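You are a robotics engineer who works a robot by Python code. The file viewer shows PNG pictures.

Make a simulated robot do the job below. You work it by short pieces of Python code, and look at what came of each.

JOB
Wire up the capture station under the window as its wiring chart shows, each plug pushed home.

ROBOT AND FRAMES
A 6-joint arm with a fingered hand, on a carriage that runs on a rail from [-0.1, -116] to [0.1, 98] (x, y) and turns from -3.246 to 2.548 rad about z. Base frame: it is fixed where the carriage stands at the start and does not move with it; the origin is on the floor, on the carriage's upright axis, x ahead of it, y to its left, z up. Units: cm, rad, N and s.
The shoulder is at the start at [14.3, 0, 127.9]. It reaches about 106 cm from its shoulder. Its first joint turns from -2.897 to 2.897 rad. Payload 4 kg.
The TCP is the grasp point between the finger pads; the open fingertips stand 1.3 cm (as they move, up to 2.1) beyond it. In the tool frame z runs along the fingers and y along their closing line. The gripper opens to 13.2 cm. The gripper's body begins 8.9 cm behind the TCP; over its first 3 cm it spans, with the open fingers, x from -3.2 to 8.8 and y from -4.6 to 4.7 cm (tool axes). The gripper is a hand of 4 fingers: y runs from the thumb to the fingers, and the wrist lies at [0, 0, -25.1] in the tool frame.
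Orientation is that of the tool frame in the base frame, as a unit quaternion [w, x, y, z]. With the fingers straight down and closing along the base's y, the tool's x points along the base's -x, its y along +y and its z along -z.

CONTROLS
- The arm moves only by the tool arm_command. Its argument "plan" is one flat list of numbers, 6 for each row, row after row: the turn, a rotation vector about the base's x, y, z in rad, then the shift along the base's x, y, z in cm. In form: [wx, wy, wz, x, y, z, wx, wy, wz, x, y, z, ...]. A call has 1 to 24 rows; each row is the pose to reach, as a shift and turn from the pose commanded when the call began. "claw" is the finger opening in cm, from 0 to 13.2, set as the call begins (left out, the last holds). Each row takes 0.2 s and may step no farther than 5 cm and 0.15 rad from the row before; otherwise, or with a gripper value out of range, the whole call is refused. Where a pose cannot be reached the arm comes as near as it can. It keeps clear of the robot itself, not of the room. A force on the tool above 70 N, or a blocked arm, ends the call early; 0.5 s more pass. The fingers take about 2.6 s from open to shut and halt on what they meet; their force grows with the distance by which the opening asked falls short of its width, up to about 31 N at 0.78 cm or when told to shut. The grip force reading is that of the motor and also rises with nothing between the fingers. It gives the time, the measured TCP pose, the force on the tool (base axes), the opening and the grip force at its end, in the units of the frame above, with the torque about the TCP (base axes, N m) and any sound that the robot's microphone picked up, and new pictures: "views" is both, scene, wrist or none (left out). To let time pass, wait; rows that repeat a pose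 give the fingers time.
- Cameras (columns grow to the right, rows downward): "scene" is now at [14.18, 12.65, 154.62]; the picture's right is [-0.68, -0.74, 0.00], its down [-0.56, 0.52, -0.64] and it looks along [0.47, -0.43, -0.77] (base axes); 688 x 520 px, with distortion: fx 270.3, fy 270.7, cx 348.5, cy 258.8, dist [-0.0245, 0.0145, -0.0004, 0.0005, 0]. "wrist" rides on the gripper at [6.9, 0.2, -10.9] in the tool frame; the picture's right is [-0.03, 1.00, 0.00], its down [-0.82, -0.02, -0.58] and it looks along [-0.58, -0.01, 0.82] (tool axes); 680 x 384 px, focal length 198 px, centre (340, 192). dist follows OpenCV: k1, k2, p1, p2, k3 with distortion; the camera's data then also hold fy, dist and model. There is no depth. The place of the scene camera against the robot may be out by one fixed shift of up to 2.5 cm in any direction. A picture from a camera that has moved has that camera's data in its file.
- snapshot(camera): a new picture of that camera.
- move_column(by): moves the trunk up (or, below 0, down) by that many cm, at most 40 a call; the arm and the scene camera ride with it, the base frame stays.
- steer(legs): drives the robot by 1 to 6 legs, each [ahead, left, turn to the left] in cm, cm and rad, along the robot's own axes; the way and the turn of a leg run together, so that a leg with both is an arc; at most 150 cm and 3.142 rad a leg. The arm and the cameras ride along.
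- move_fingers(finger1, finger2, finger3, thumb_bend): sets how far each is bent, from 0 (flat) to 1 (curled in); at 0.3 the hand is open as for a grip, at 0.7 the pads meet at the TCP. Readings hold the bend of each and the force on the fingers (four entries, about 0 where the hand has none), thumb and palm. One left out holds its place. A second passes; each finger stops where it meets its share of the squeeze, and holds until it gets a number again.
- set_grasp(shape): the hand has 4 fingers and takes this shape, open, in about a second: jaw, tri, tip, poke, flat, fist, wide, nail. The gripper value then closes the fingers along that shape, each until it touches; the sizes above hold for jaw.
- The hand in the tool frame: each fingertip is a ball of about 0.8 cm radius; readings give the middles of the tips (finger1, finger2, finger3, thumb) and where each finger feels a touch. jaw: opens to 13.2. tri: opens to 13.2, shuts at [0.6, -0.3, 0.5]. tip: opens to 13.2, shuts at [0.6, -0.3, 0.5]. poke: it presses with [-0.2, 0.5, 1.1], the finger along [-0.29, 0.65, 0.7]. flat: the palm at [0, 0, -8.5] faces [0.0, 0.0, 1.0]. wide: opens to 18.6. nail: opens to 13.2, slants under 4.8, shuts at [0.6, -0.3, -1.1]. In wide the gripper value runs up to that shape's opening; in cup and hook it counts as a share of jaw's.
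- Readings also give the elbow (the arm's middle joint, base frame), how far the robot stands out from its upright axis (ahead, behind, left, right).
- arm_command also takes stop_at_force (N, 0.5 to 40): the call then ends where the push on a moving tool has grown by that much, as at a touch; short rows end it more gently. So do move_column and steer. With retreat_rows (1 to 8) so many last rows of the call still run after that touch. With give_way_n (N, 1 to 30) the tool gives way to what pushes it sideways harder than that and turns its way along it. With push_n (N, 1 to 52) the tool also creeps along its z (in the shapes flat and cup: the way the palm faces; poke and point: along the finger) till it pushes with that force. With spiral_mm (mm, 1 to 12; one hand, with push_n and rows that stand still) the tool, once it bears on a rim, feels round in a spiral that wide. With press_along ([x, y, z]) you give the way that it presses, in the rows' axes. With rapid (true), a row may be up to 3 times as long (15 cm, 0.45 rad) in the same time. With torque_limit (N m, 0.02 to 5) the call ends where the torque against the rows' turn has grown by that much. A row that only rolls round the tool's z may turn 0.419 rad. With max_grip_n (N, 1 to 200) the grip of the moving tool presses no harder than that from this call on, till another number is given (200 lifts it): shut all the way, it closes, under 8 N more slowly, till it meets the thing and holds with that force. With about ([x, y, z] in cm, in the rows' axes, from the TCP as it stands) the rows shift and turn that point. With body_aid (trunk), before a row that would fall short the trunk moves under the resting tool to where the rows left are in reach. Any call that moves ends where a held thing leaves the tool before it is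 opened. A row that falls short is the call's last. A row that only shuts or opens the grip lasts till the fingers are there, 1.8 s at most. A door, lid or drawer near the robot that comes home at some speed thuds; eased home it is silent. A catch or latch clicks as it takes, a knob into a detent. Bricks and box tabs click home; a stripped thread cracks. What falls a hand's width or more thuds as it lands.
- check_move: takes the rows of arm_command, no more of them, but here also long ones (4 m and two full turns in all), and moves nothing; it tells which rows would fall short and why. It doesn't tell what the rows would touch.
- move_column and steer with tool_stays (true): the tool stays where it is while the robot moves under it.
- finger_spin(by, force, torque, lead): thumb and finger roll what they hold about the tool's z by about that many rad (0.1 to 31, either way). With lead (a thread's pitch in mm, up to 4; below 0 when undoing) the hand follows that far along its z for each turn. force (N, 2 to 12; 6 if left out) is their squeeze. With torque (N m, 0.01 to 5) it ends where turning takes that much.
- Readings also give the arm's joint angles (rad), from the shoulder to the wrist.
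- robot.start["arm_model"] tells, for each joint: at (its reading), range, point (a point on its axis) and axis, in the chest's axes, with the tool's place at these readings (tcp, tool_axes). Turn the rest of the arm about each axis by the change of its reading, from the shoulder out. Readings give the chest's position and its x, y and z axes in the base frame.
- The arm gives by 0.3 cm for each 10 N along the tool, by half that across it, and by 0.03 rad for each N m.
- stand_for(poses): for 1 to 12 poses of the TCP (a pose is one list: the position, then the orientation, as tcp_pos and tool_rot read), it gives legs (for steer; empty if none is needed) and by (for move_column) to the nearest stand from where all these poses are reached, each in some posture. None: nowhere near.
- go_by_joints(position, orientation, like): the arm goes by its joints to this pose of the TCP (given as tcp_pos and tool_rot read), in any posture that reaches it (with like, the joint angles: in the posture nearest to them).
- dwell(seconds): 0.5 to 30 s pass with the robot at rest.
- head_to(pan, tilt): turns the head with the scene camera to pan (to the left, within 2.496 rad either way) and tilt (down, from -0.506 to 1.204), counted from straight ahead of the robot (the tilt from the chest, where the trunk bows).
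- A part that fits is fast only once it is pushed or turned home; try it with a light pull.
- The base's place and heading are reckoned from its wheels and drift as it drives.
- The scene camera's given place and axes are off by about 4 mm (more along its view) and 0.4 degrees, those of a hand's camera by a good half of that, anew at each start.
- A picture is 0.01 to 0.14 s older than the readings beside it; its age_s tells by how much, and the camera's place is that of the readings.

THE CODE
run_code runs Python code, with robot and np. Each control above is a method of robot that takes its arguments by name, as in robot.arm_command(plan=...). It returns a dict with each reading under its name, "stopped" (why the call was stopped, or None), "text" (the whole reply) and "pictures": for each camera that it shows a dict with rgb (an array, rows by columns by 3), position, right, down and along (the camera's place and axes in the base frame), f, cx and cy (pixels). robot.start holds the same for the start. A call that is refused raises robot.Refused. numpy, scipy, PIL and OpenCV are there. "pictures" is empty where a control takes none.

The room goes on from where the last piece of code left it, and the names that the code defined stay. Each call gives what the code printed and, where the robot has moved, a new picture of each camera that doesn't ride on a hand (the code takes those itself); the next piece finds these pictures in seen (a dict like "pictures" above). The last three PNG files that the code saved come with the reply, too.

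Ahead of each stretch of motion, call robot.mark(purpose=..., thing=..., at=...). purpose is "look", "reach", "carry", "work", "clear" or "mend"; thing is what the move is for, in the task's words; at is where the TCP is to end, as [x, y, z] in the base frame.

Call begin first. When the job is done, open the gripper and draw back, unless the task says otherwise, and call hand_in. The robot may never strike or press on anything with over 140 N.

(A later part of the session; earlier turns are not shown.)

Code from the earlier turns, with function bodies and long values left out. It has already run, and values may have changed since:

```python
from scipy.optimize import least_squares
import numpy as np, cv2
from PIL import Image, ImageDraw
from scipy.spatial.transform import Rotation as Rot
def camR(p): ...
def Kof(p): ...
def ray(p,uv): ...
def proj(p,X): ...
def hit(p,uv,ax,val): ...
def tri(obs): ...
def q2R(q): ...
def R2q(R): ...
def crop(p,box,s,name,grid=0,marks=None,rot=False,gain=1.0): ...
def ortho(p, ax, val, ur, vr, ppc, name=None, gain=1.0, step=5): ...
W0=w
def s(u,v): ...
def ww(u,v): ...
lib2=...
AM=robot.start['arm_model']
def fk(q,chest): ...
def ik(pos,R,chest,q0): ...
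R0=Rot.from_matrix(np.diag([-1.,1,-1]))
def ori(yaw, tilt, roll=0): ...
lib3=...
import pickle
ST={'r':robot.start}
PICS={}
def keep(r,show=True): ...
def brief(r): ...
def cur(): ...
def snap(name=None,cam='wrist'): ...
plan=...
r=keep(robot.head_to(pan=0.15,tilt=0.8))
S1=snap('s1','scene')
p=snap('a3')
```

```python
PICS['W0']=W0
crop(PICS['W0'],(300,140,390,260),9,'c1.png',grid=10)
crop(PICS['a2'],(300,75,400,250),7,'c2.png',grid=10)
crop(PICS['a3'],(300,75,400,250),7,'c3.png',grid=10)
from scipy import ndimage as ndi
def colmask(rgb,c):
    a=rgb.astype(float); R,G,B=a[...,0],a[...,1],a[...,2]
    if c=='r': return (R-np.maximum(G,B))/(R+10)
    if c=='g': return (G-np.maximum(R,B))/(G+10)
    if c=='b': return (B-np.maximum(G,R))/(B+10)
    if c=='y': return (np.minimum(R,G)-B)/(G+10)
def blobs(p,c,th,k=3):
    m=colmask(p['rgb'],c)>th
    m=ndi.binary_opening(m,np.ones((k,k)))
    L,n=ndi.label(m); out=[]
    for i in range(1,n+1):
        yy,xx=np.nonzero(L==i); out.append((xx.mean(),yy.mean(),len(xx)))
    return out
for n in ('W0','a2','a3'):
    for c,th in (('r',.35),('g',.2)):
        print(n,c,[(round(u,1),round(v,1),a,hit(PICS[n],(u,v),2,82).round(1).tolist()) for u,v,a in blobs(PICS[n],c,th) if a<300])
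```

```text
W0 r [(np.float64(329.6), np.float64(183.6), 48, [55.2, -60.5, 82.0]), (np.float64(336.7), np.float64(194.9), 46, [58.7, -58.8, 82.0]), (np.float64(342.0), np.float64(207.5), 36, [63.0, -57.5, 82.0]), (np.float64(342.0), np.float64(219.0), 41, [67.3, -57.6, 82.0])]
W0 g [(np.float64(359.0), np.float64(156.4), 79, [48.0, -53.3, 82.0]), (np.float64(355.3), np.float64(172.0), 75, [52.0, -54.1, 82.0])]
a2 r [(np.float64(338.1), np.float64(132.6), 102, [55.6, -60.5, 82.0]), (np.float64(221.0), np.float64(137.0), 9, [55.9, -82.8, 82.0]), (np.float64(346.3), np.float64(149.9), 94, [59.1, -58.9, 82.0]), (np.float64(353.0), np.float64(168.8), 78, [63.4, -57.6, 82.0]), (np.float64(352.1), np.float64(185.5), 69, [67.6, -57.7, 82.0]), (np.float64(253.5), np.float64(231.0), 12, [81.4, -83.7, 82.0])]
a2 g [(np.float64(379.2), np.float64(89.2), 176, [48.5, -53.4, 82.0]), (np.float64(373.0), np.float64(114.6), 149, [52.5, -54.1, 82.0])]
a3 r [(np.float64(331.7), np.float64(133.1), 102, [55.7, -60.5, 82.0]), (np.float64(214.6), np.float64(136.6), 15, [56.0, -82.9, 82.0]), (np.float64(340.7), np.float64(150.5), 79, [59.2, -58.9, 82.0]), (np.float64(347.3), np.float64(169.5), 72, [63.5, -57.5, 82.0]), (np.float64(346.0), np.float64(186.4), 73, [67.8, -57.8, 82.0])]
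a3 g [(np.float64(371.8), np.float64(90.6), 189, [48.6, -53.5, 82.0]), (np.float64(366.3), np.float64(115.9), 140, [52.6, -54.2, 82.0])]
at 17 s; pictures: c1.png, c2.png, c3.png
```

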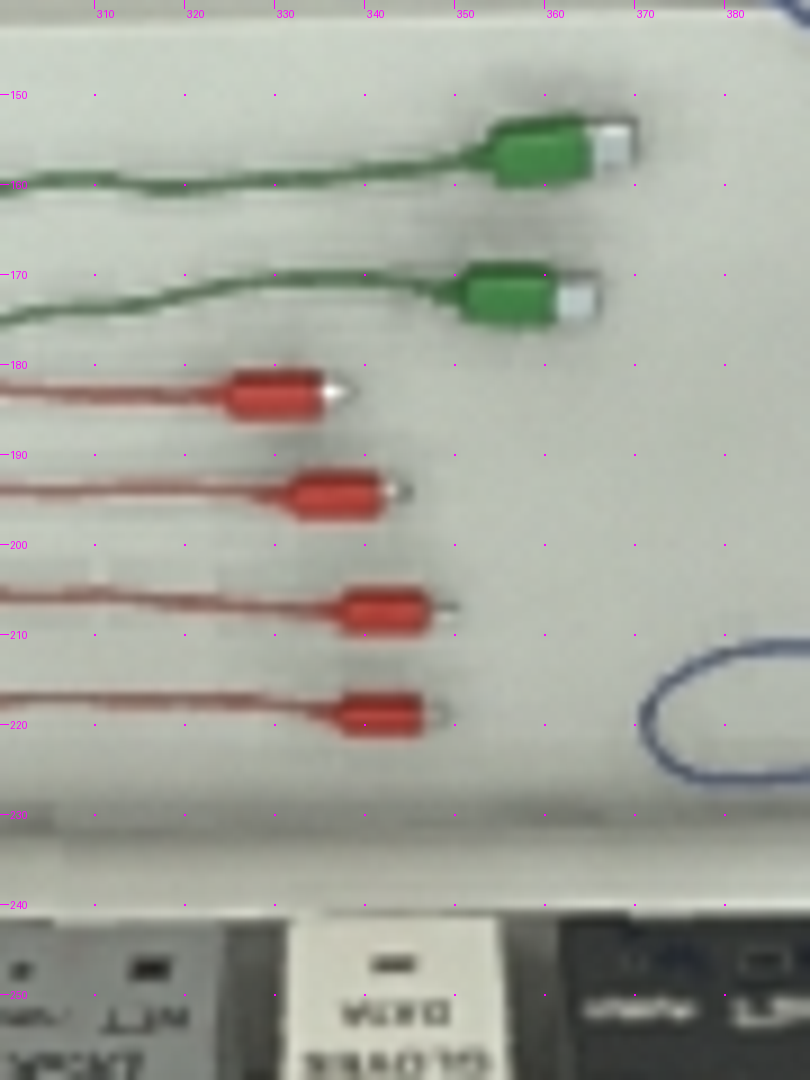

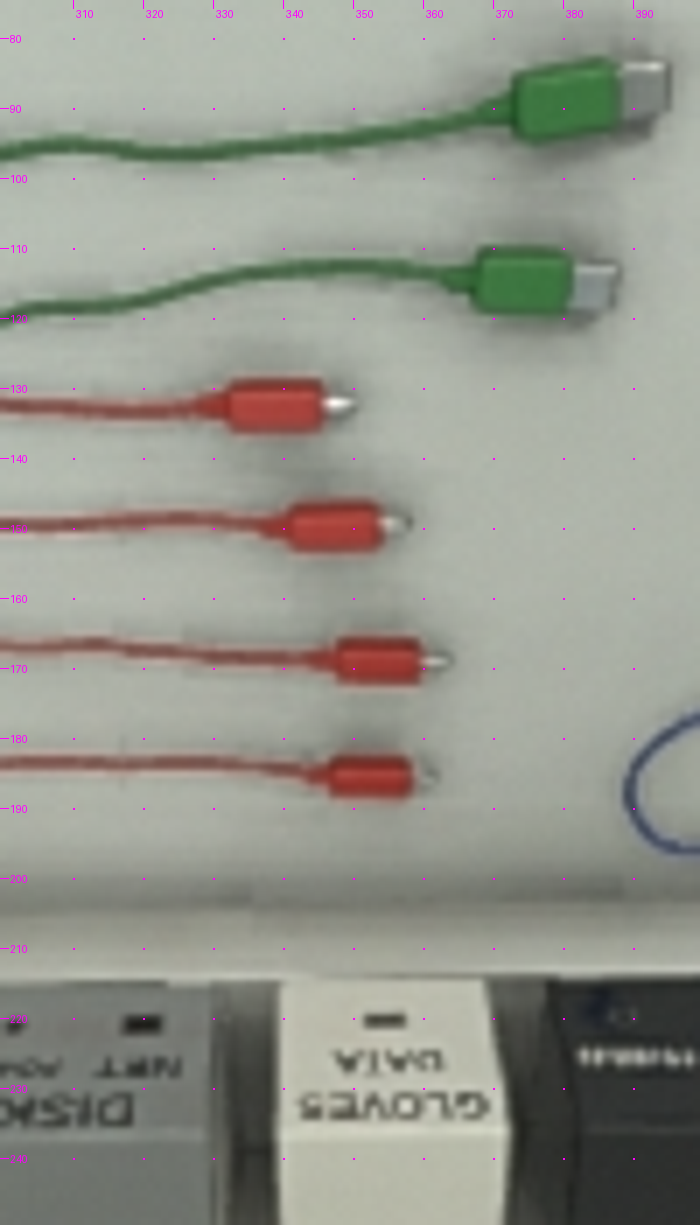

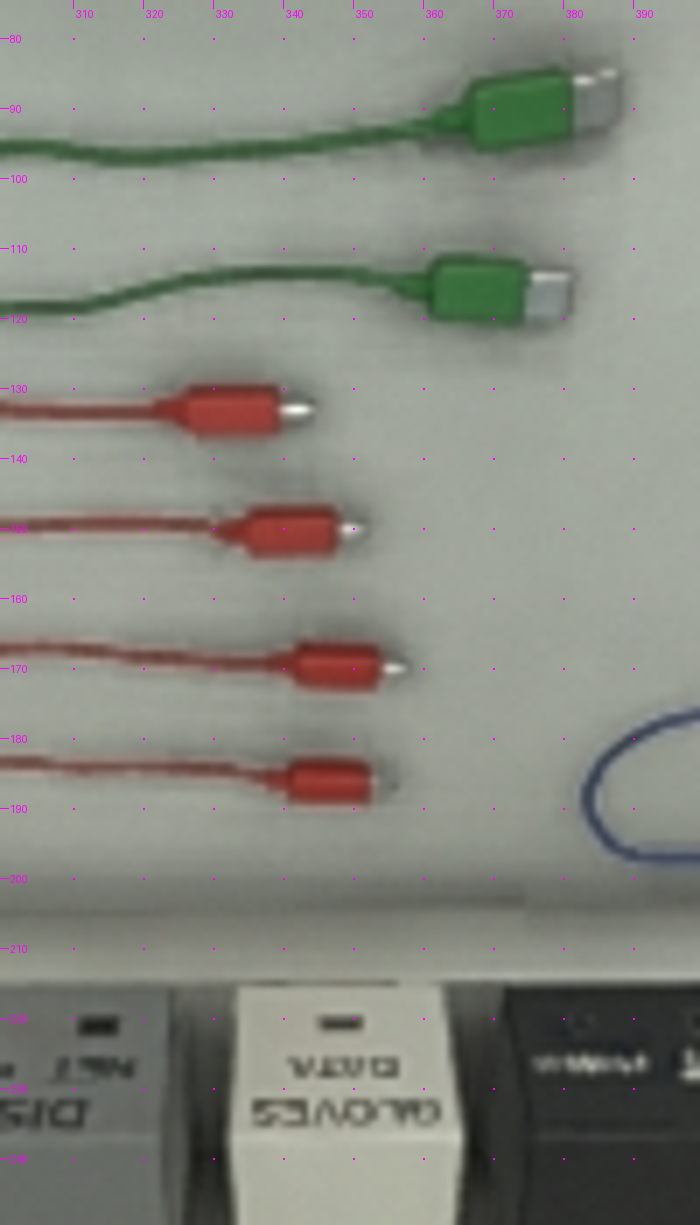

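```python
A2,A3=PICS['a2'],PICS['a3']
for n,a,b,c in [('r1',(329.6,183.6),(338.1,132.6),(331.7,133.1)),('r2',(336.7,194.9),(346.3,149.9),(340.7,150.5)),('r3',(342,207.5),(353,168.8),(347.3,169.5)),('r4',(342,219),(352.1,185.5),(346,186.4)),('g1',(359,156.4),(379.2,89.2),(371.8,90.6)),('gloves',(343.2,246.6),(354.4,220.2),(348.2,220.6)),('disknet',(316.1,247.1),(319.7,220.7),(313.5,221.0))]:
    X,e=tri([(W0,a),(A2,b)]); print(n,X.round(2),e, np.round(proj(A3,X)-c,1))
def rows_to(P,R,n=None,vmax=3.5,wmax=0.12,via=None,ease=True):
    P0,R0_=cur()
    P=np.array(P,float); w=(R*R0_.inv()).as_rotvec(); d=P-P0
    if n is None: n=int(max(1,np.ceil(max(np.linalg.norm(d)/vmax,np.linalg.norm(w)/wmax))))
    return [float(v) for i in range(1,n+1) for v in np.r_[w*i/n,d*i/n]]
pl=rows_to((61,-66,94),ori(0,30))
print(len(pl)//6, robot.check_move(plan=pl)['text'])
ch=np.array(ST['r']['chest position'])
q=ST['r']['joint angles']; P0,Rc=cur()
for i in range(len(pl)//6):
    row=np.array(pl[6*i:6*i+6]); q,e,mg=ik(P0+row[3:],Rot.from_rotvec(row[:3])*Rc,ch,q); print(q.round(2),round(e,2))
```

```text
r1 [ 56.08 -60.52  80.63] [array([0.2, 0. ]), array([-0.2, -0.1])] [ 0.4 -0.3]
r2 [ 59.76 -58.88  80.58] [array([-0.1, -0. ]), array([0.1, 0. ])] [-0.  -0.3]
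r3 [ 64.16 -57.49  80.63] [array([0.1, 0. ]), array([-0.1, -0. ])] [-0.  -0.4]
r4 [ 68.56 -57.61  80.61] [array([-0.1, -0. ]), array([0.1, 0. ])] [ 0.6 -0.6]
g1 [ 48.68 -53.15  80.49] [array([0.2, 0. ]), array([-0.3, -0.1])] [ 1.  -0.7]
gloves [ 74.37 -57.36  86.03] [array([0.1, 0. ]), array([-0.2, -0.1])] [ 0.1 -0.2]
disknet [ 74.16 -65.18  86.21] [array([0.1, 0. ]), array([-0.1, -0. ])] [ 0.1 -0.3]
6 would fall short: row 3, 4, 5, 6 (row 3: the arm can't take that pose from this posture; short by 2.6 cm and 0.07 rad; another posture of the arm reaches the last pose; with body_aid the robot looks for a place from which the rows are in reach)
fingertips at the last pose, as now bent (base frame): [[59.8, -58.6, 92.7], [62.9, -58.6, 94.5], [62.9, -73.4, 94.5], [59.8, -73.4, 92.7]]
[-0.14  0.41  0.    2.42 -0.05  0.22 -1.39] 0.0
[-0.11  0.48  0.    2.44 -0.31  0.06 -1.16] 0.0
[-0.08  0.55  0.    2.45  0.15 -0.12 -1.65] 0.0
[-0.05  0.64  0.    2.45  0.05 -0.29 -1.58] 0.0
[-0.01  0.73  0.    2.43  0.01 -0.46 -1.57] 0.0
[ 0.02  0.83  0.    2.41 -0.02 -0.62 -1.57] 0.0
at 17 s; pictures: scene
```

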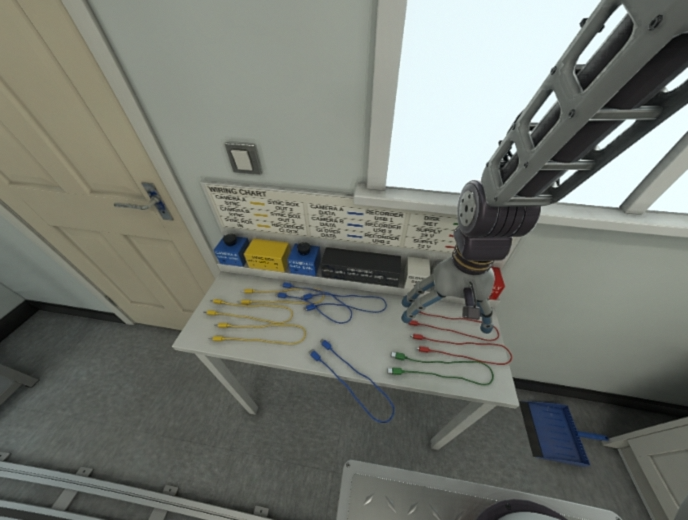

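```python
robot.mark(purpose='reach',thing='red power cable plug',at=[63,-68,92])
R=ori(0,30); P=[63,-68,92]
q,e,mg=ik(np.array(P),R,ch,[0.02,0.83,0,2.41,0,-0.62,-1.57]); print(q.round(2),e,mg)
r=keep(robot.go_by_joints(position=P,orientation=R2q(R),like=[float(v) for v in q]))
p=snap('b1')
crop(p,(0,0,680,384),2,'w2.png',rot=True)
```

```text
[ 0.08  0.89  0.    2.33 -0.07 -0.6  -1.58] 4.626659443249404e-14 0.23233374535216234
t 19.2 stop None tcp [62.98, -67.93, 92.03] F [0.4, -0.4, 0.2] T [0.02, 0.0, -0.04] w 13.17 gf 0.1 q [0.089, 0.89, 0.0, 2.335, -0.068, -0.607, -1.587]
at 19 s; pictures: scene, w2.png
```

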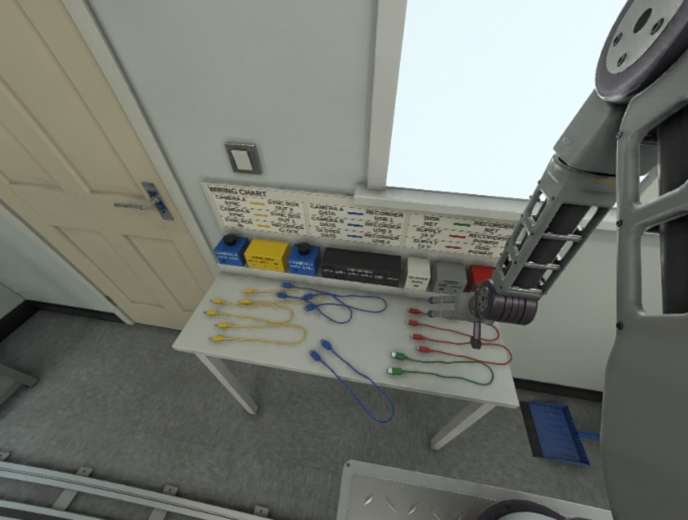

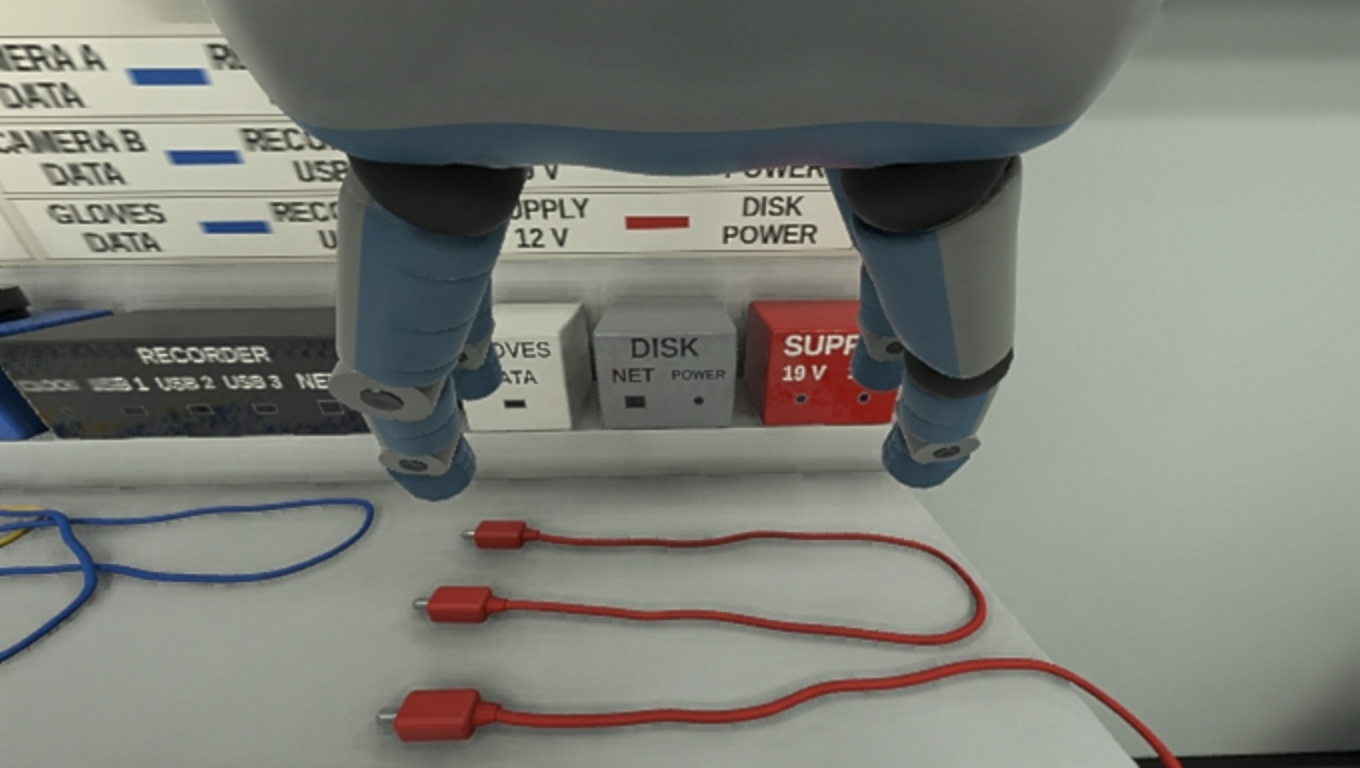

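```python
B1=PICS['b1']
crop(B1,(220,150,450,215),6,'c1.png',grid=10)
crop(B1,(420,0,510,135),9,'c2.png',grid=10)
crop(B1,(490,160,680,215),7,'c3.png',grid=10,gain=2.0)
crop(snap('s2','scene'),(300,190,540,300),5,'s2.png')
crop(B1,(220,150,450,215),6,'c1.png',grid=10)
crop(B1,(420,0,510,135),9,'c2.png',grid=10)
crop(B1,(490,160,680,215),7,'c3.png',grid=10,gain=2.0)
```

```text
at 19 s; pictures: c1.png, c2.png, c3.png
```

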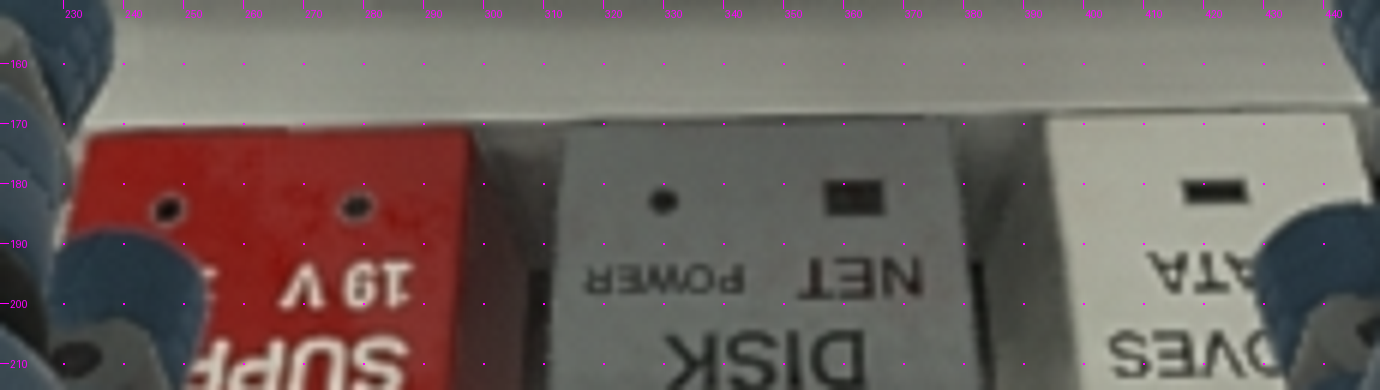

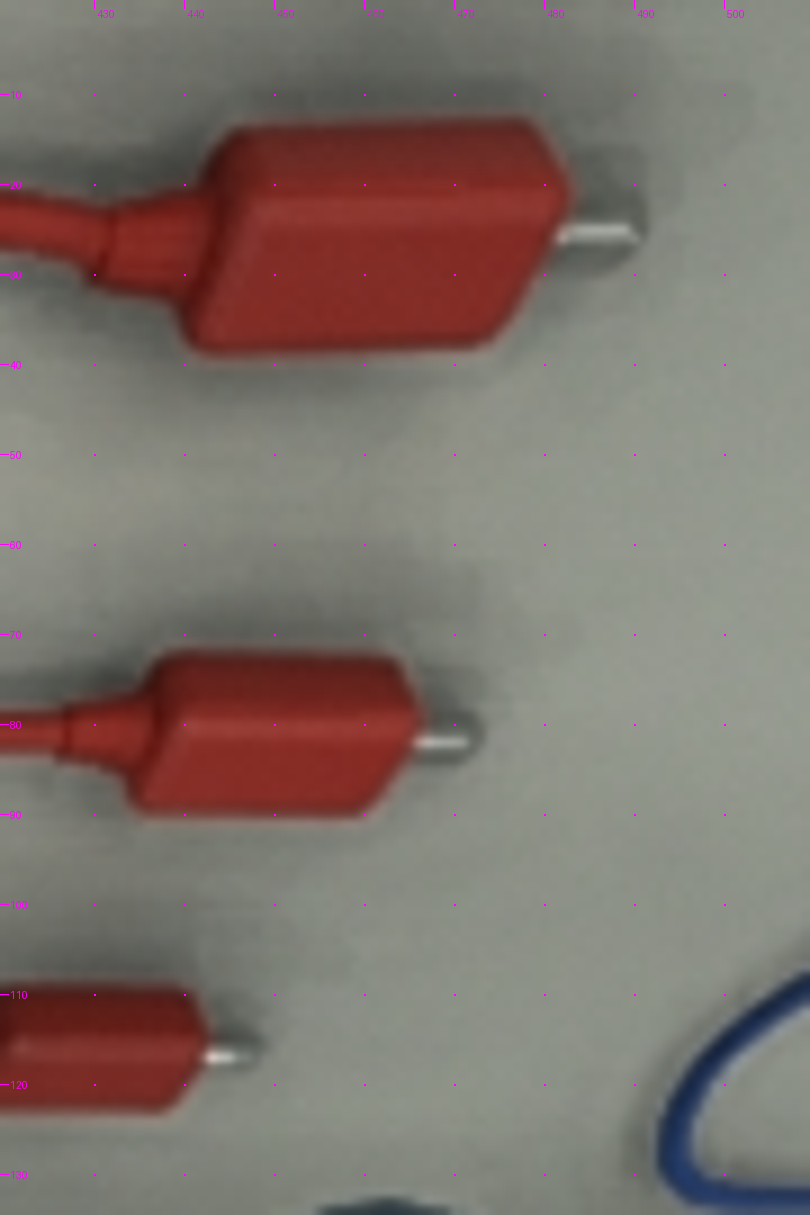

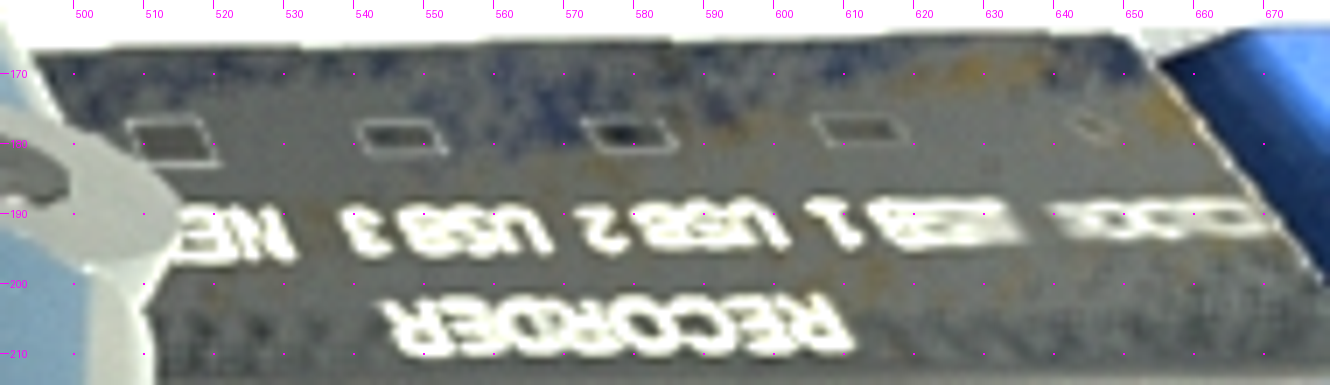

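View /workdir/runs/start0/s2.png

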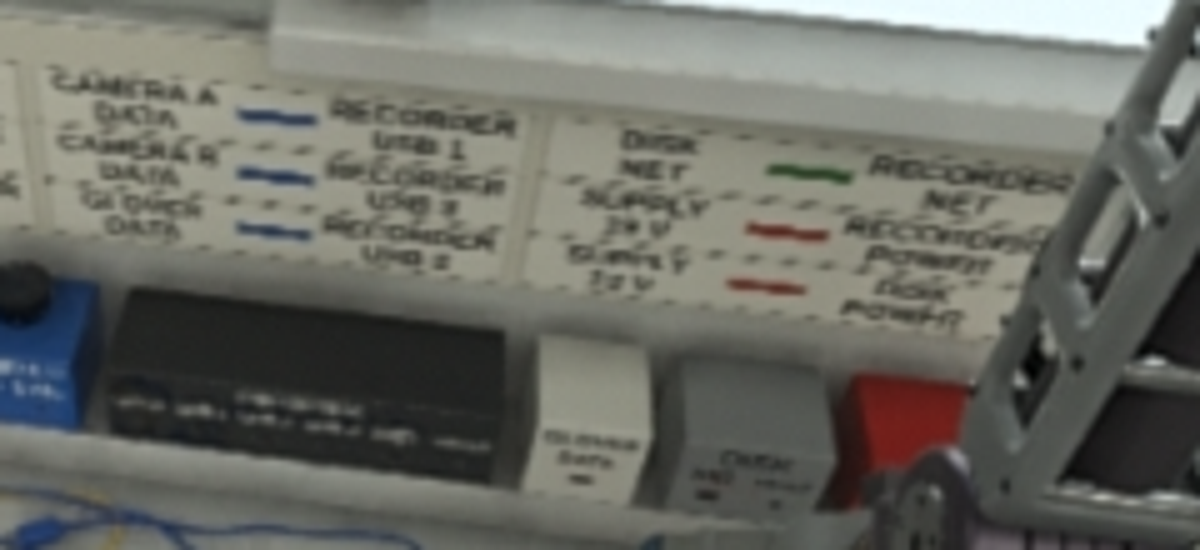

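```python
for n,a,b,c,d in [('gloves',(343.2,246.6),(354.4,220.2),(348.2,220.6),(422.0,181.3)),('disknet',(316.1,247.1),(319.7,220.7),(313.5,221.0),(361.7,182.3))]:
    X,e=tri([(W0,a),(A2,b),(A3,c),(B1,d)]); print(n,X.round(2),e)
    X,e=tri([(A3,c),(B1,d)]); print(n,X.round(2),e)
for n,uv in [('12V',(247.3,184.2)),('19V',(278.8,183.8)),('dpow',(330.0,182.8)),('dnet',(361.7,182.3)),('gl',(422,181.3)),('rnet',(514.2,179.9)),('usb3',(546.8,179.0)),('usb2',(579.2,178.6)),('usb1',(612.2,178.0)),('clock',(645.5,177.8))]:
    print(n,hit(B1,uv,0,74.2).round(2))
lib4='''
from scipy.optimize import least_squares
from scipy import ndimage as ndi
from scipy.spatial import ConvexHull
_sph=np.array([[i,j,k] for i in(-1,0,1) for j in(-1,0,1) for k in(-1,0,1) if (i,j,k)!=(0,0,0)],float); _sph/=np.linalg.norm(_sph,axis=1)[:,None]
def boxpts(L,W,H,r=0.15):
    c=np.array([[i*(L/2-r),j*(W/2-r),k*(H/2-r)] for i in(-1,1) for j in(-1,1) for k in(-1,1)])
    return (c[:,None,:]+r*_sph[None]).reshape(-1,3)
def cylpts(x0,x1,r0,r1,n=12):
    a=np.arange(n)*2*np.pi/n
    return np.r_[np.c_[np.full(n,x0),r0*np.cos(a),r0*np.sin(a)],np.c_[np.full(n,x1),r1*np.cos(a),r1*np.sin(a)]]
def sdhull(uv,px):
    h=ConvexHull(uv); return (px@h.equations[:,:2].T+h.equations[:,2]).max(1)
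def plugR(yaw,pitch=0,roll=0):
    return Rot.from_euler('ZYX',[yaw,-pitch,roll],degrees=True)
def drawhull(im,uv,box,s,col=(0,255,0)):
    d=ImageDraw.Draw(im); h=ConvexHull(uv); P=(uv[h.vertices]-np.array(box[:2])+.5)*s
    d.line([tuple(x) for x in np.r_[P,P[:1]]],fill=col)
def chroma(rgb,c):
    a=rgb.astype(float); R,G,B=a[...,0],a[...,1],a[...,2]
    return {'r':R-(G+B)/2,'g':G-(R+B)/2,'b':B-(R+G)/2,'y':(R+G)/2-B}[c]
'''
open('lib4.py','w').write(lib4); exec(lib4)
def fitdims(views,X0,yaw0,c,dims0):
    data=[]
    for p in views:
        uv=proj(p,plugR(yaw0).apply(boxpts(*dims0))+X0); lo=np.floor(uv.min(0)-4).astype(int); hi=np.ceil(uv.max(0)+4).astype(int)
        lo=np.maximum(lo,0)
        U,V=np.meshgrid(np.arange(lo[0],hi[0]),np.arange(lo[1],hi[1])); px=np.c_[U.ravel(),V.ravel()]
        rgb=p['rgb'][V,U].astype(float)
        g=rgb[...,1].ravel(); sd=sdhull(uv,px)
        fg=np.median(g[sd<-1.5]); bg=np.median(g[sd>2.5])
        ch_=chroma(rgb,c).ravel(); m=np.clip((ch_-np.median(ch_[sd>2.5]))/(np.percentile(ch_[sd<-1],20)-np.median(ch_[sd>2.5])),0,1)
        data.append((p,px,m,(lo[0],lo[1],hi[0],hi[1])))
    def parts(x):
        R=plugR(x[3]); L=x[4]
        return [R.apply(boxpts(*x[4:7]))+x[:3], R.apply(cylpts(-L/2,-L/2-.8,.36,.24))+x[:3], R.apply(cylpts(-L/2-.8,-L/2-3,.17,.17))+x[:3]]
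    def f(x):
        out=[]
        for p,px,m,_ in data:
            sd=np.min([sdhull(proj(p,Q),px) for Q in parts(x)],0)
            out.append(1/(1+np.exp(sd/.45))-m)
        return np.concatenate(out)
    s=least_squares(f,np.r_[X0,yaw0,dims0],x_scale=[.1,.1,.1,2,.1,.1,.1],diff_step=None,loss='soft_l1',f_scale=.3)
    return s.x,s.cost,data,parts(s.x)
for X0 in ([59.8,-58.7,80.6],[64.2,-57.3,80.6],[68.6,-57.5,80.6]):
    x,c,data,parts=fitdims([A3,B1],np.array(X0),90,'r',[2.6,1.4,1.0]); print(x.round(2),c)
    if X0[0]<60:
        p_,px,m,box=data[1]; im=crop(p_,box,14,None)
        for Q in parts: drawhull(im,proj(p_,Q),box,14)
        im.save('c1.png')
```

```text
gloves [ 74.46 -57.39  86.02] [array([-0. ,  0.2]), array([-0.3,  0.2]), array([-0.1,  0.1]), array([ 1. , -1.1])]
gloves [ 74.49 -57.44  86.08] [array([-0.3,  0.4]), array([ 0.6, -0.6])]
disknet [ 74.31 -65.24  86.14] [array([-0. ,  0.1]), array([-0.3,  0.3]), array([-0.1, -0.1]), array([ 0.8, -0.7])]
disknet [ 74.37 -65.28  86.15] [array([-0.3,  0.2]), array([ 0.5, -0.3])]
12V [ 74.2  -80.12  86.25]
19V [ 74.2  -76.03  86.28]
dpow [ 74.2  -69.42  86.28]
dnet [ 74.2  -65.36  86.29]
gl [ 74.2  -57.66  86.31]
rnet [ 74.2  -46.03  86.36]
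usb3 [ 74.2  -41.93  86.32]
usb2 [ 74.2  -37.9   86.35]
usb1 [ 74.2  -33.8   86.35]
clock [ 74.2  -29.71  86.41]
[ 60.03 -58.85  80.64  89.61   2.71   1.24   1.32] 7.979083354700852
[ 64.42 -57.61  80.81  85.94   2.81   1.32   1.37] 7.476444051754716
[ 68.54 -57.9   80.98  86.88   2.71   1.23   1.26] 4.107454754297405
at 19 s; pictures: c1.png
```

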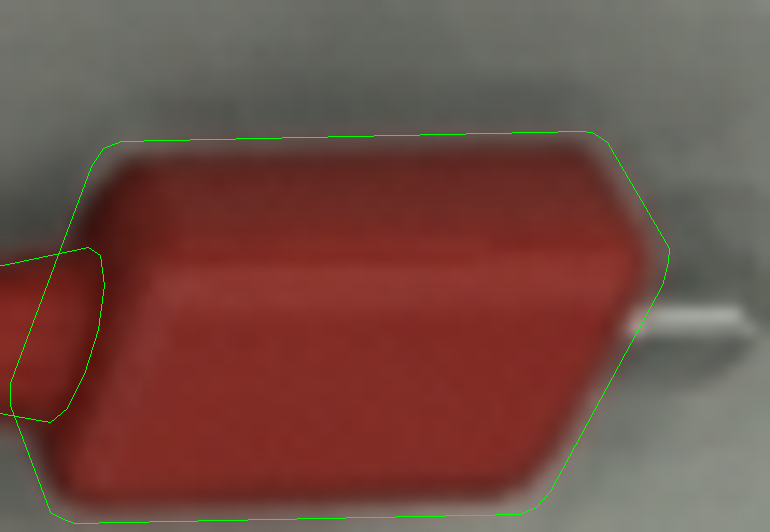

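```python
def simulate(pl,verbose=False):
    ch=np.array(ST['r']['chest position']); q=np.array(ST['r']['joint angles']); P0,Rc=cur(); worst=9;mj6=9;out=[]
    for i in range(len(pl)//6):
        row=np.array(pl[6*i:6*i+6]); q2,e,mg=ik(P0+row[3:],Rot.from_rotvec(row[:3])*Rc,ch,q)
        out.append((np.abs(q2-q).max(),e,mg,abs(q2[5]))); q=q2
        if verbose: print(q.round(2),round(e,2))
    o=np.array(out); return dict(maxstep=o[:,0].max().round(2),err=o[:,1].max().round(2),margin=o[:,2].min().round(2),minj6=o[:,3].min().round(2),qend=q.round(2))
pl=rows_to((63.5,-59,89),ori(88,30))
print(len(pl)//6,simulate(pl),robot.check_move(plan=pl)['text'])
robot.mark(purpose='reach',thing='red power cable plug',at=[63.5,-59,89])
r=keep(robot.arm_command(plan=pl,claw=2.6)); print(r['fingertips'],r['bend'])
p=snap('b2'); crop(p,(0,0,680,384),2,'w2.png',rot=True)
crop(snap('s3','scene'),(340,220,540,400),5,'s2.png')
```

```text
13 {'maxstep': np.float64(0.17), 'err': np.float64(0.0), 'margin': np.float64(0.24), 'minj6': np.float64(0.5), 'qend': array([ 0.13,  1.02,  0.  ,  1.93, -1.97, -0.57, -1.21])} every row is in reach
fingertips at the last pose, as now bent (base frame): [[56.1, -60.1, 87.7], [56.2, -57.0, 89.5], [71.0, -57.6, 89.4], [70.9, -60.7, 87.6]]
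t 22.3 stop None tcp [63.48, -58.92, 88.85] F [0.3, 0.3, 0.7] T [0.0, -0.04, 0.02] w 2.42 gf 0.1 q [0.141, 1.016, 0.0, 1.936, -1.97, -0.571, -1.21]
    {"joints allow a turn about the tool's z of": [4.189, -1.745]}
[[1.81, 2.1, 0.62], [-1.88, 2.08, 0.64], [-1.85, -2.1, 0.64], [1.8, -2.2, 0.61]] [0.62, 0.62, 0.62, 0.62]
at 22 s; pictures: scene, w2.png, s2.png
```

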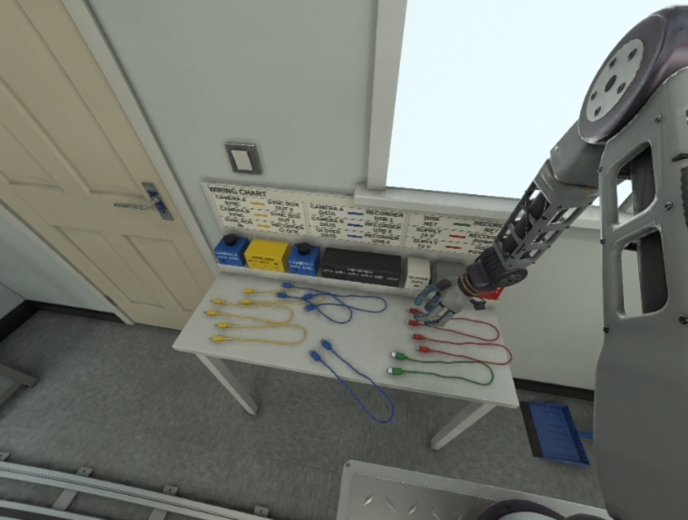

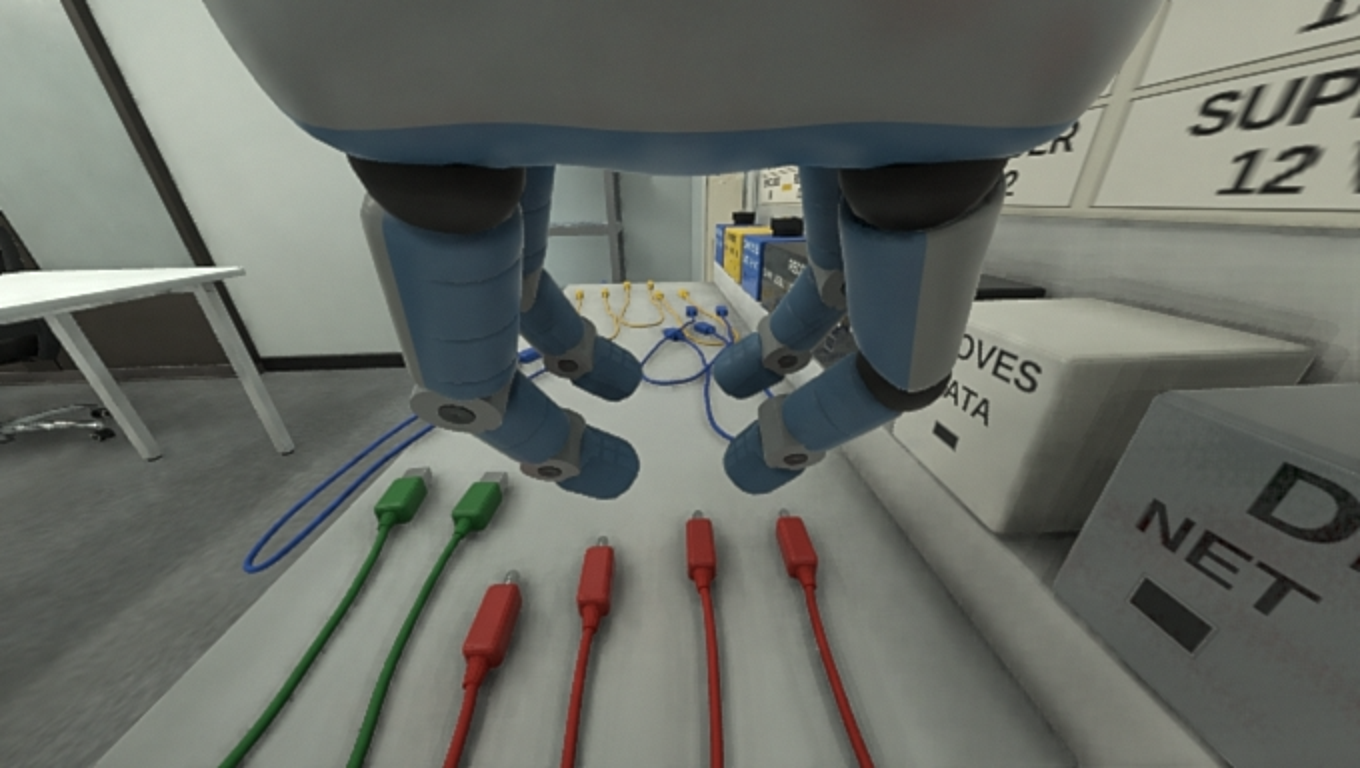

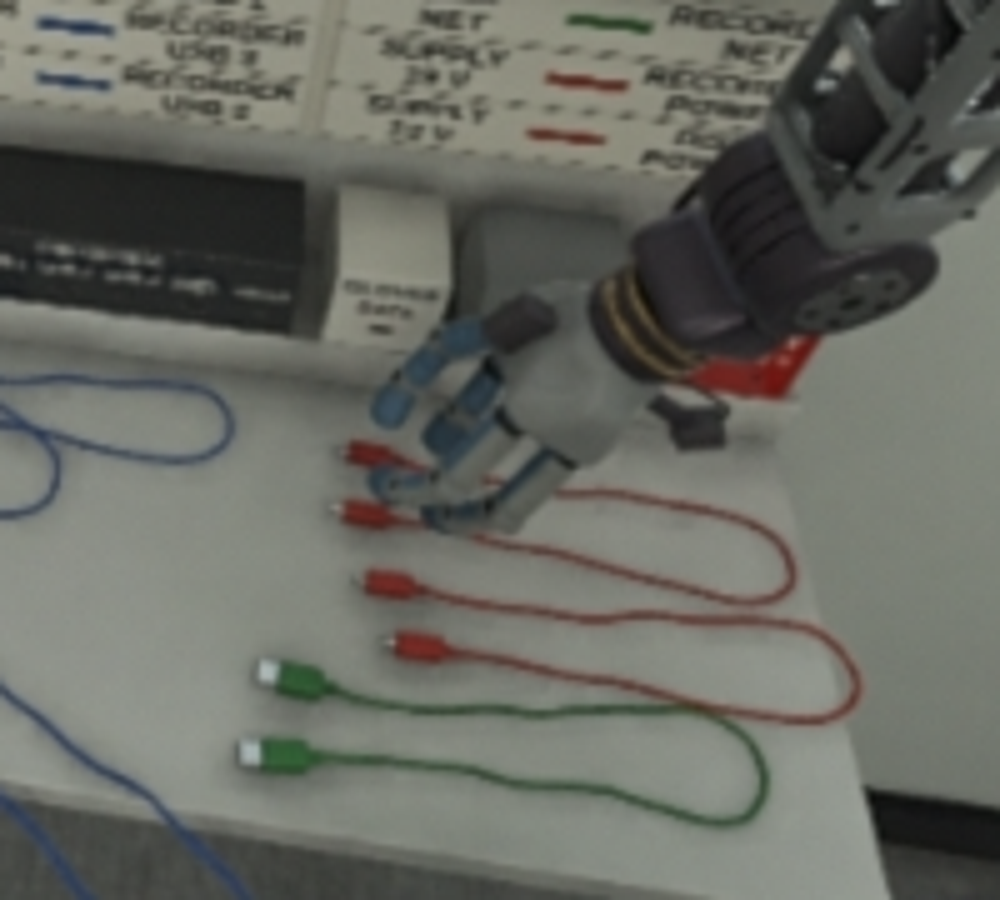

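```python
B2=PICS['b2']
def toolcam(p):
    R=p['R'].inv(); q=dict(p)
    q['position']=R.apply(np.array(p['position'])-p['tcp'])
    for k in('right','down','along'): q[k]=R.apply(p[k])
    return q
for n in('a2','a3','b1','b2'):
    T=toolcam(PICS[n]); print(n,T['position'].round(2),T['right'].round(4),T['along'].round(4))
T=toolcam(B2)
# view of the plane x=const in the tool frame
def toolplane(p,xv,name,ppc=60):
    T=toolcam(p); ys=np.arange(8,-8,-1/ppc); zs=np.arange(-8,3,1/ppc); Y,Z=np.meshgrid(ys,zs)
    uv=proj(T,np.stack([np.full_like(Y,xv),Y,Z],-1).reshape(-1,3)).reshape(*Y.shape,2).astype(np.float32)
    im=Image.fromarray(cv2.remap(p['rgb'],uv[...,0],uv[...,1],cv2.INTER_CUBIC)); d=ImageDraw.Draw(im)
    for y in range(-7,8):
        d.text(((8-y)*ppc,0),str(y),fill=(255,0,255))
        for z in range(-7,3): d.ellipse([(8-y)*ppc-1,(z+8)*ppc-1,(8-y)*ppc+1,(z+8)*ppc+1],fill=(255,0,255))
    for z in range(-7,3): d.text((0,(z+8)*ppc),str(z),fill=(255,0,255))
    for t in p['tips']:
        if abs(t[0]-xv)<1.2: d.ellipse([(8-t[1]-.8)*ppc,(t[2]-.8+8)*ppc,(8-t[1]+.8)*ppc,(t[2]+.8+8)*ppc],outline=(0,255,0))
    im.save(name)
toolplane(B2,1.8,'c1.png'); toolplane(B2,-1.85,'c2.png')
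crop(B2,(0,0,260,260),4.5,'c3.png',grid=20,gain=1.3)
```

```text
a2 [  7.05   0.18 -10.97] [-0.0255  0.9997  0.0011] [-0.5781 -0.0156  0.8158]
a3 [  6.85   0.14 -11.04] [-0.0257  0.9997  0.0013] [-0.5777 -0.0159  0.8162]
b1 [  6.89   0.12 -10.9 ] [-0.0284  0.9996 -0.001 ] [-0.5774 -0.0155  0.8164]
b2 [  6.96   0.29 -11.14] [-2.420e-02  9.998e-01 -6.000e-04] [-0.576  -0.0134  0.8173]
at 22 s; pictures: c1.png, c2.png, c3.png
```

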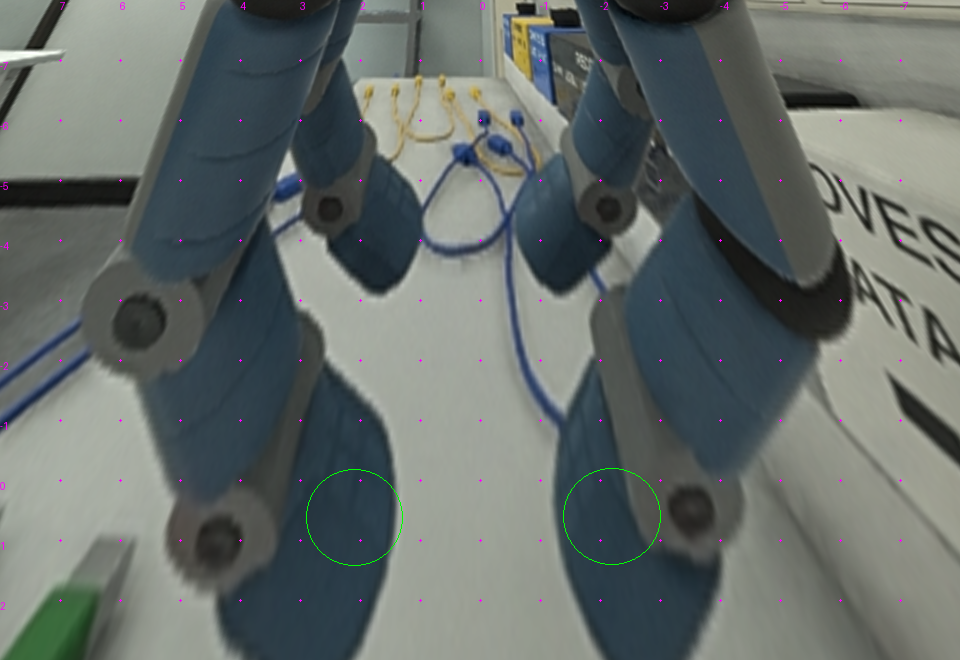

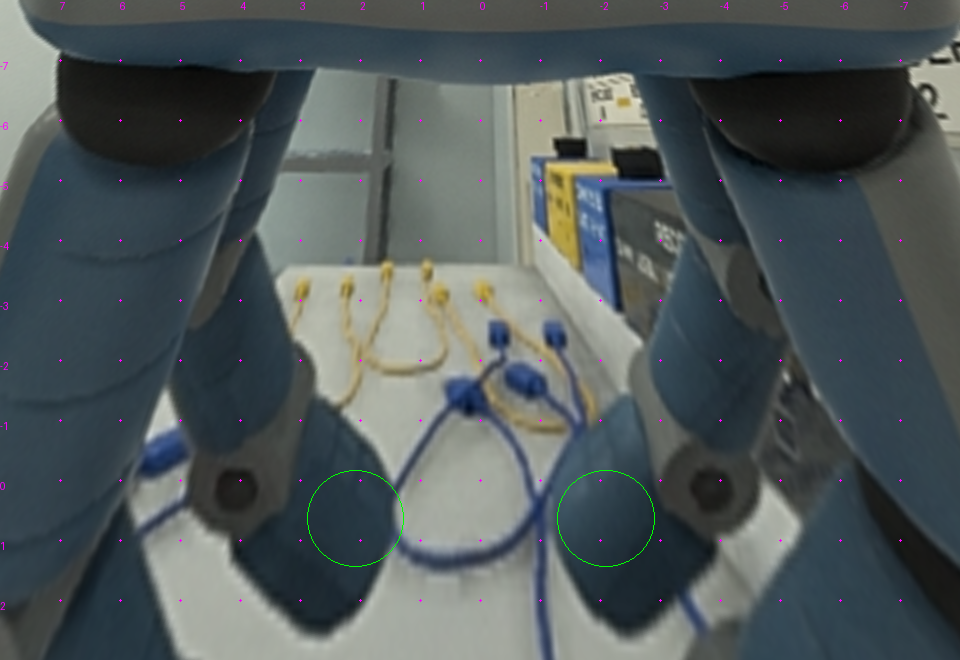

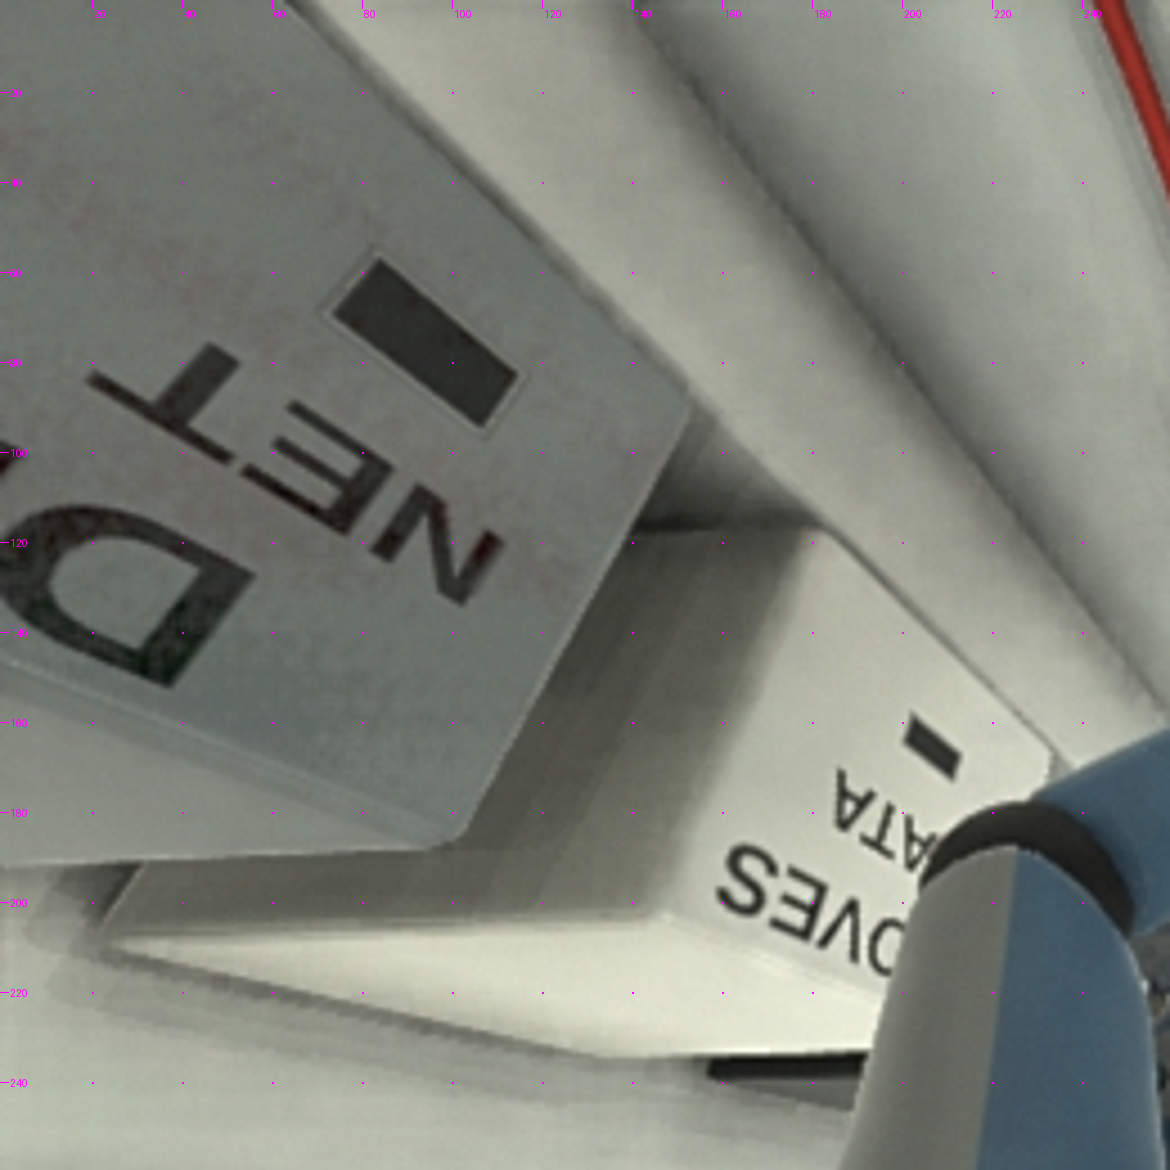

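```python
for i in range(3):
    p=snap(); T=toolcam(p); print(np.round(p['position'],3),T['position'].round(2),p['age_s'])
PB=np.array([-1.83,0,0.6])
def tcp_for(pinch,R): return np.array(pinch,float)-R.apply(PB)
def chest(): return np.array(ST['r']['chest position'])
for cz in(100,95,90):
    for P,yaw in [((68.5,-58,81),87),((48.5,-53,81),95),((48.5,-53,92),95),((72.5,-80,86.4),0),((72.5,-38,86.4),0),((55,-78,95),0)]:
        R=ori(yaw,0); c_=np.array([14.2,-79,cz]); j1=-np.arctan2(P[1]+79,P[0]-14.3)
        q,e,mg=ik(tcp_for(P,R),R,c_,[j1,.4,0,2,0,.7,-1.57-j1-np.radians(yaw)]); print(cz,P,yaw,q.round(2),round(e,2),round(mg,2))
robot.mark(purpose='reach',thing='red power cable plug',at=[66,-60,89])
r=keep(robot.steer(legs=[[0,-14,0]],tool_stays=True)); print(r['robot x, y, heading'],r['chest position'])
R=ori(87,0); P=tcp_for((66,-58,88.5),R)
q,e,mg=ik(P,R,chest(),[-.3,1,0,1.7,0,.4,-2.8]); print(q.round(2),e,mg)
```

```text
[ 62.75 -70.5   95.01] [  6.96   0.29 -11.14] 0.031
[ 62.75 -70.5   95.01] [  6.96   0.29 -11.14] 0.031
[ 62.75 -70.5   95.01] [  6.96   0.29 -11.14] 0.031
100 (68.5, -58, 81) 87 [-0.34  0.65  0.    1.74  0.    0.76 -2.75] 0.0 0.25
100 (48.5, -53, 81) 95 [-0.61  0.4   0.    2.23  0.    0.51 -2.62] 0.0 0.34
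100 (48.5, -53, 92) 95 [-0.61  0.2   0.    2.14  0.    0.81 -2.62] 0.0 0.38
100 (72.5, -80, 86.4) 0 [ 0.02  0.55  0.    1.74  0.    0.85 -1.59] 0.0 0.82
100 (72.5, -38, 86.4) 0 [-0.63  0.84  0.    1.19 -0.    1.11 -0.94] 0.0 0.9
100 (55, -78, 95) 0 [-0.03  0.09  0.    2.18  0.    0.87 -1.55] 0.0 0.38
95 (68.5, -58, 81) 87 [-0.34  0.58  0.    1.71 -0.    0.86 -2.75] 0.0 0.25
95 (48.5, -53, 81) 95 [-0.61  0.3   0.    2.2   0.    0.65 -2.62] 0.0 0.37
95 (48.5, -53, 92) 95 [-0.61  0.13  0.    2.07 -0.    0.94 -2.62] 0.0 0.38
95 (72.5, -80, 86.4) 0 [ 0.02  0.49  0.    1.7   0.    0.96 -1.59] 0.0 0.87
95 (72.5, -38, 86.4) 0 [-0.63  0.8   0.    1.13  0.    1.21 -0.94] 0.0 0.8
95 (55, -78, 95) 0 [-0.03  0.02  0.    2.11 -0.    1.01 -1.55] 0.0 0.46
90 (68.5, -58, 81) 87 [-0.34  0.51  0.    1.66 -0.    0.96 -2.75] 0.0 0.25
90 (48.5, -53, 81) 95 [-0.61  0.21  0.    2.15 -0.    0.78 -2.62] 0.0 0.38
90 (48.5, -53, 92) 95 [-0.61  0.07  0.    1.99  0.    1.08 -2.62] 0.0 0.38
90 (72.5, -80, 86.4) 0 [ 0.02  0.44  0.    1.64  0.    1.07 -1.59] 0.0 0.93
90 (72.5, -38, 86.4) 0 [-0.63  0.77  0.    1.05 -0.    1.32 -0.94] 0.0 0.69
90 (55, -78, 95) 0 [-0.03 -0.02  0.    2.02 -0.    1.15 -1.55] 0.0 0.55
t 25.6 stop None tcp [63.58, -59.29, 89.13] F [0.3, 0.1, -0.1] T [-0.02, 0.01, 0.01] w 2.42 gf 0.0 q [-0.143, 1.018, 0.0, 1.927, -1.723, -0.518, -1.171]
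[-0.12, -79.31, 0.011] [14.2, -79.42, 127.9]
[-0.36  0.99  0.    1.77  0.    0.38 -2.73] 3.200581230219499e-14 0.2750125042274645
at 26 s; pictures: scene
```

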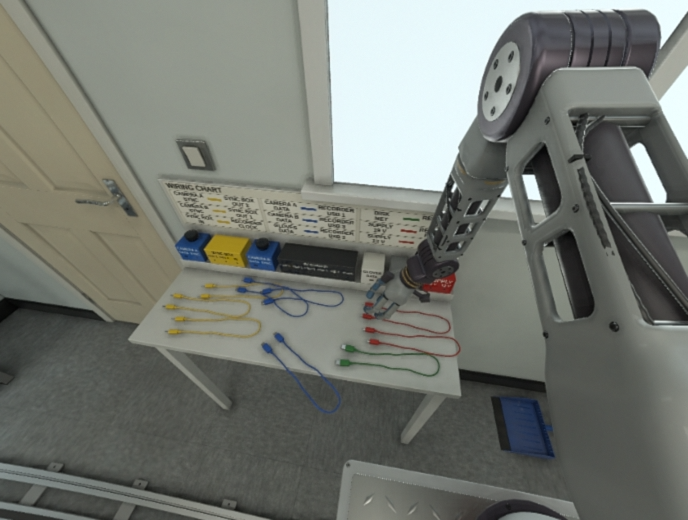

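```python
q0=np.array(ST['r']['joint angles'])
R=ori(87,0); P=tcp_for((65.5,-58,89),R)
q,e,mg=ik(P,R,chest(),[-.3,1,0,1.7,0,.4,-2.8])
HP=np.array([[x,y,z] for x in(-2.7,2.7) for y,z in((2.9,.6),(4.4,-1.1),(5.6,-4.3),(4.7,-9),(4.7,-13),(-2.9,.6),(-4.4,-1.1),(-5.6,-4.3),(-4.7,-9),(-4.7,-13))]+[[8.8,0,-9],[8.8,0,-12]])
for a in np.linspace(0,1,7):
    Pm,Rm,_=fk(q0+(q-q0)*a,chest()); W=HP@Rm.T+Pm
    print(round(a,2),Pm.round(1),'xmax',W[:,0].max().round(1),'zmin',W[:,2].min().round(1))
```

```text
0.0 [ 63.8 -59.9  88.9] xmax 69.4 zmin 87.0
0.17 [ 68.5 -60.4  88.7] xmax 73.2 zmin 86.6
0.33 [ 71.4 -61.7  88.7] xmax 75.6 zmin 86.7
0.5 [ 72.3 -62.9  88.8] xmax 76.5 zmin 87.0
0.67 [ 71.3 -63.4  88.9] xmax 75.8 zmin 87.5
0.83 [ 68.8 -62.5  89.1] xmax 73.9 zmin 88.1
1.0 [ 65.4 -59.8  89.6] xmax 71.1 zmin 89.0
at 26 s; pictures: none, as the robot has not moved
```

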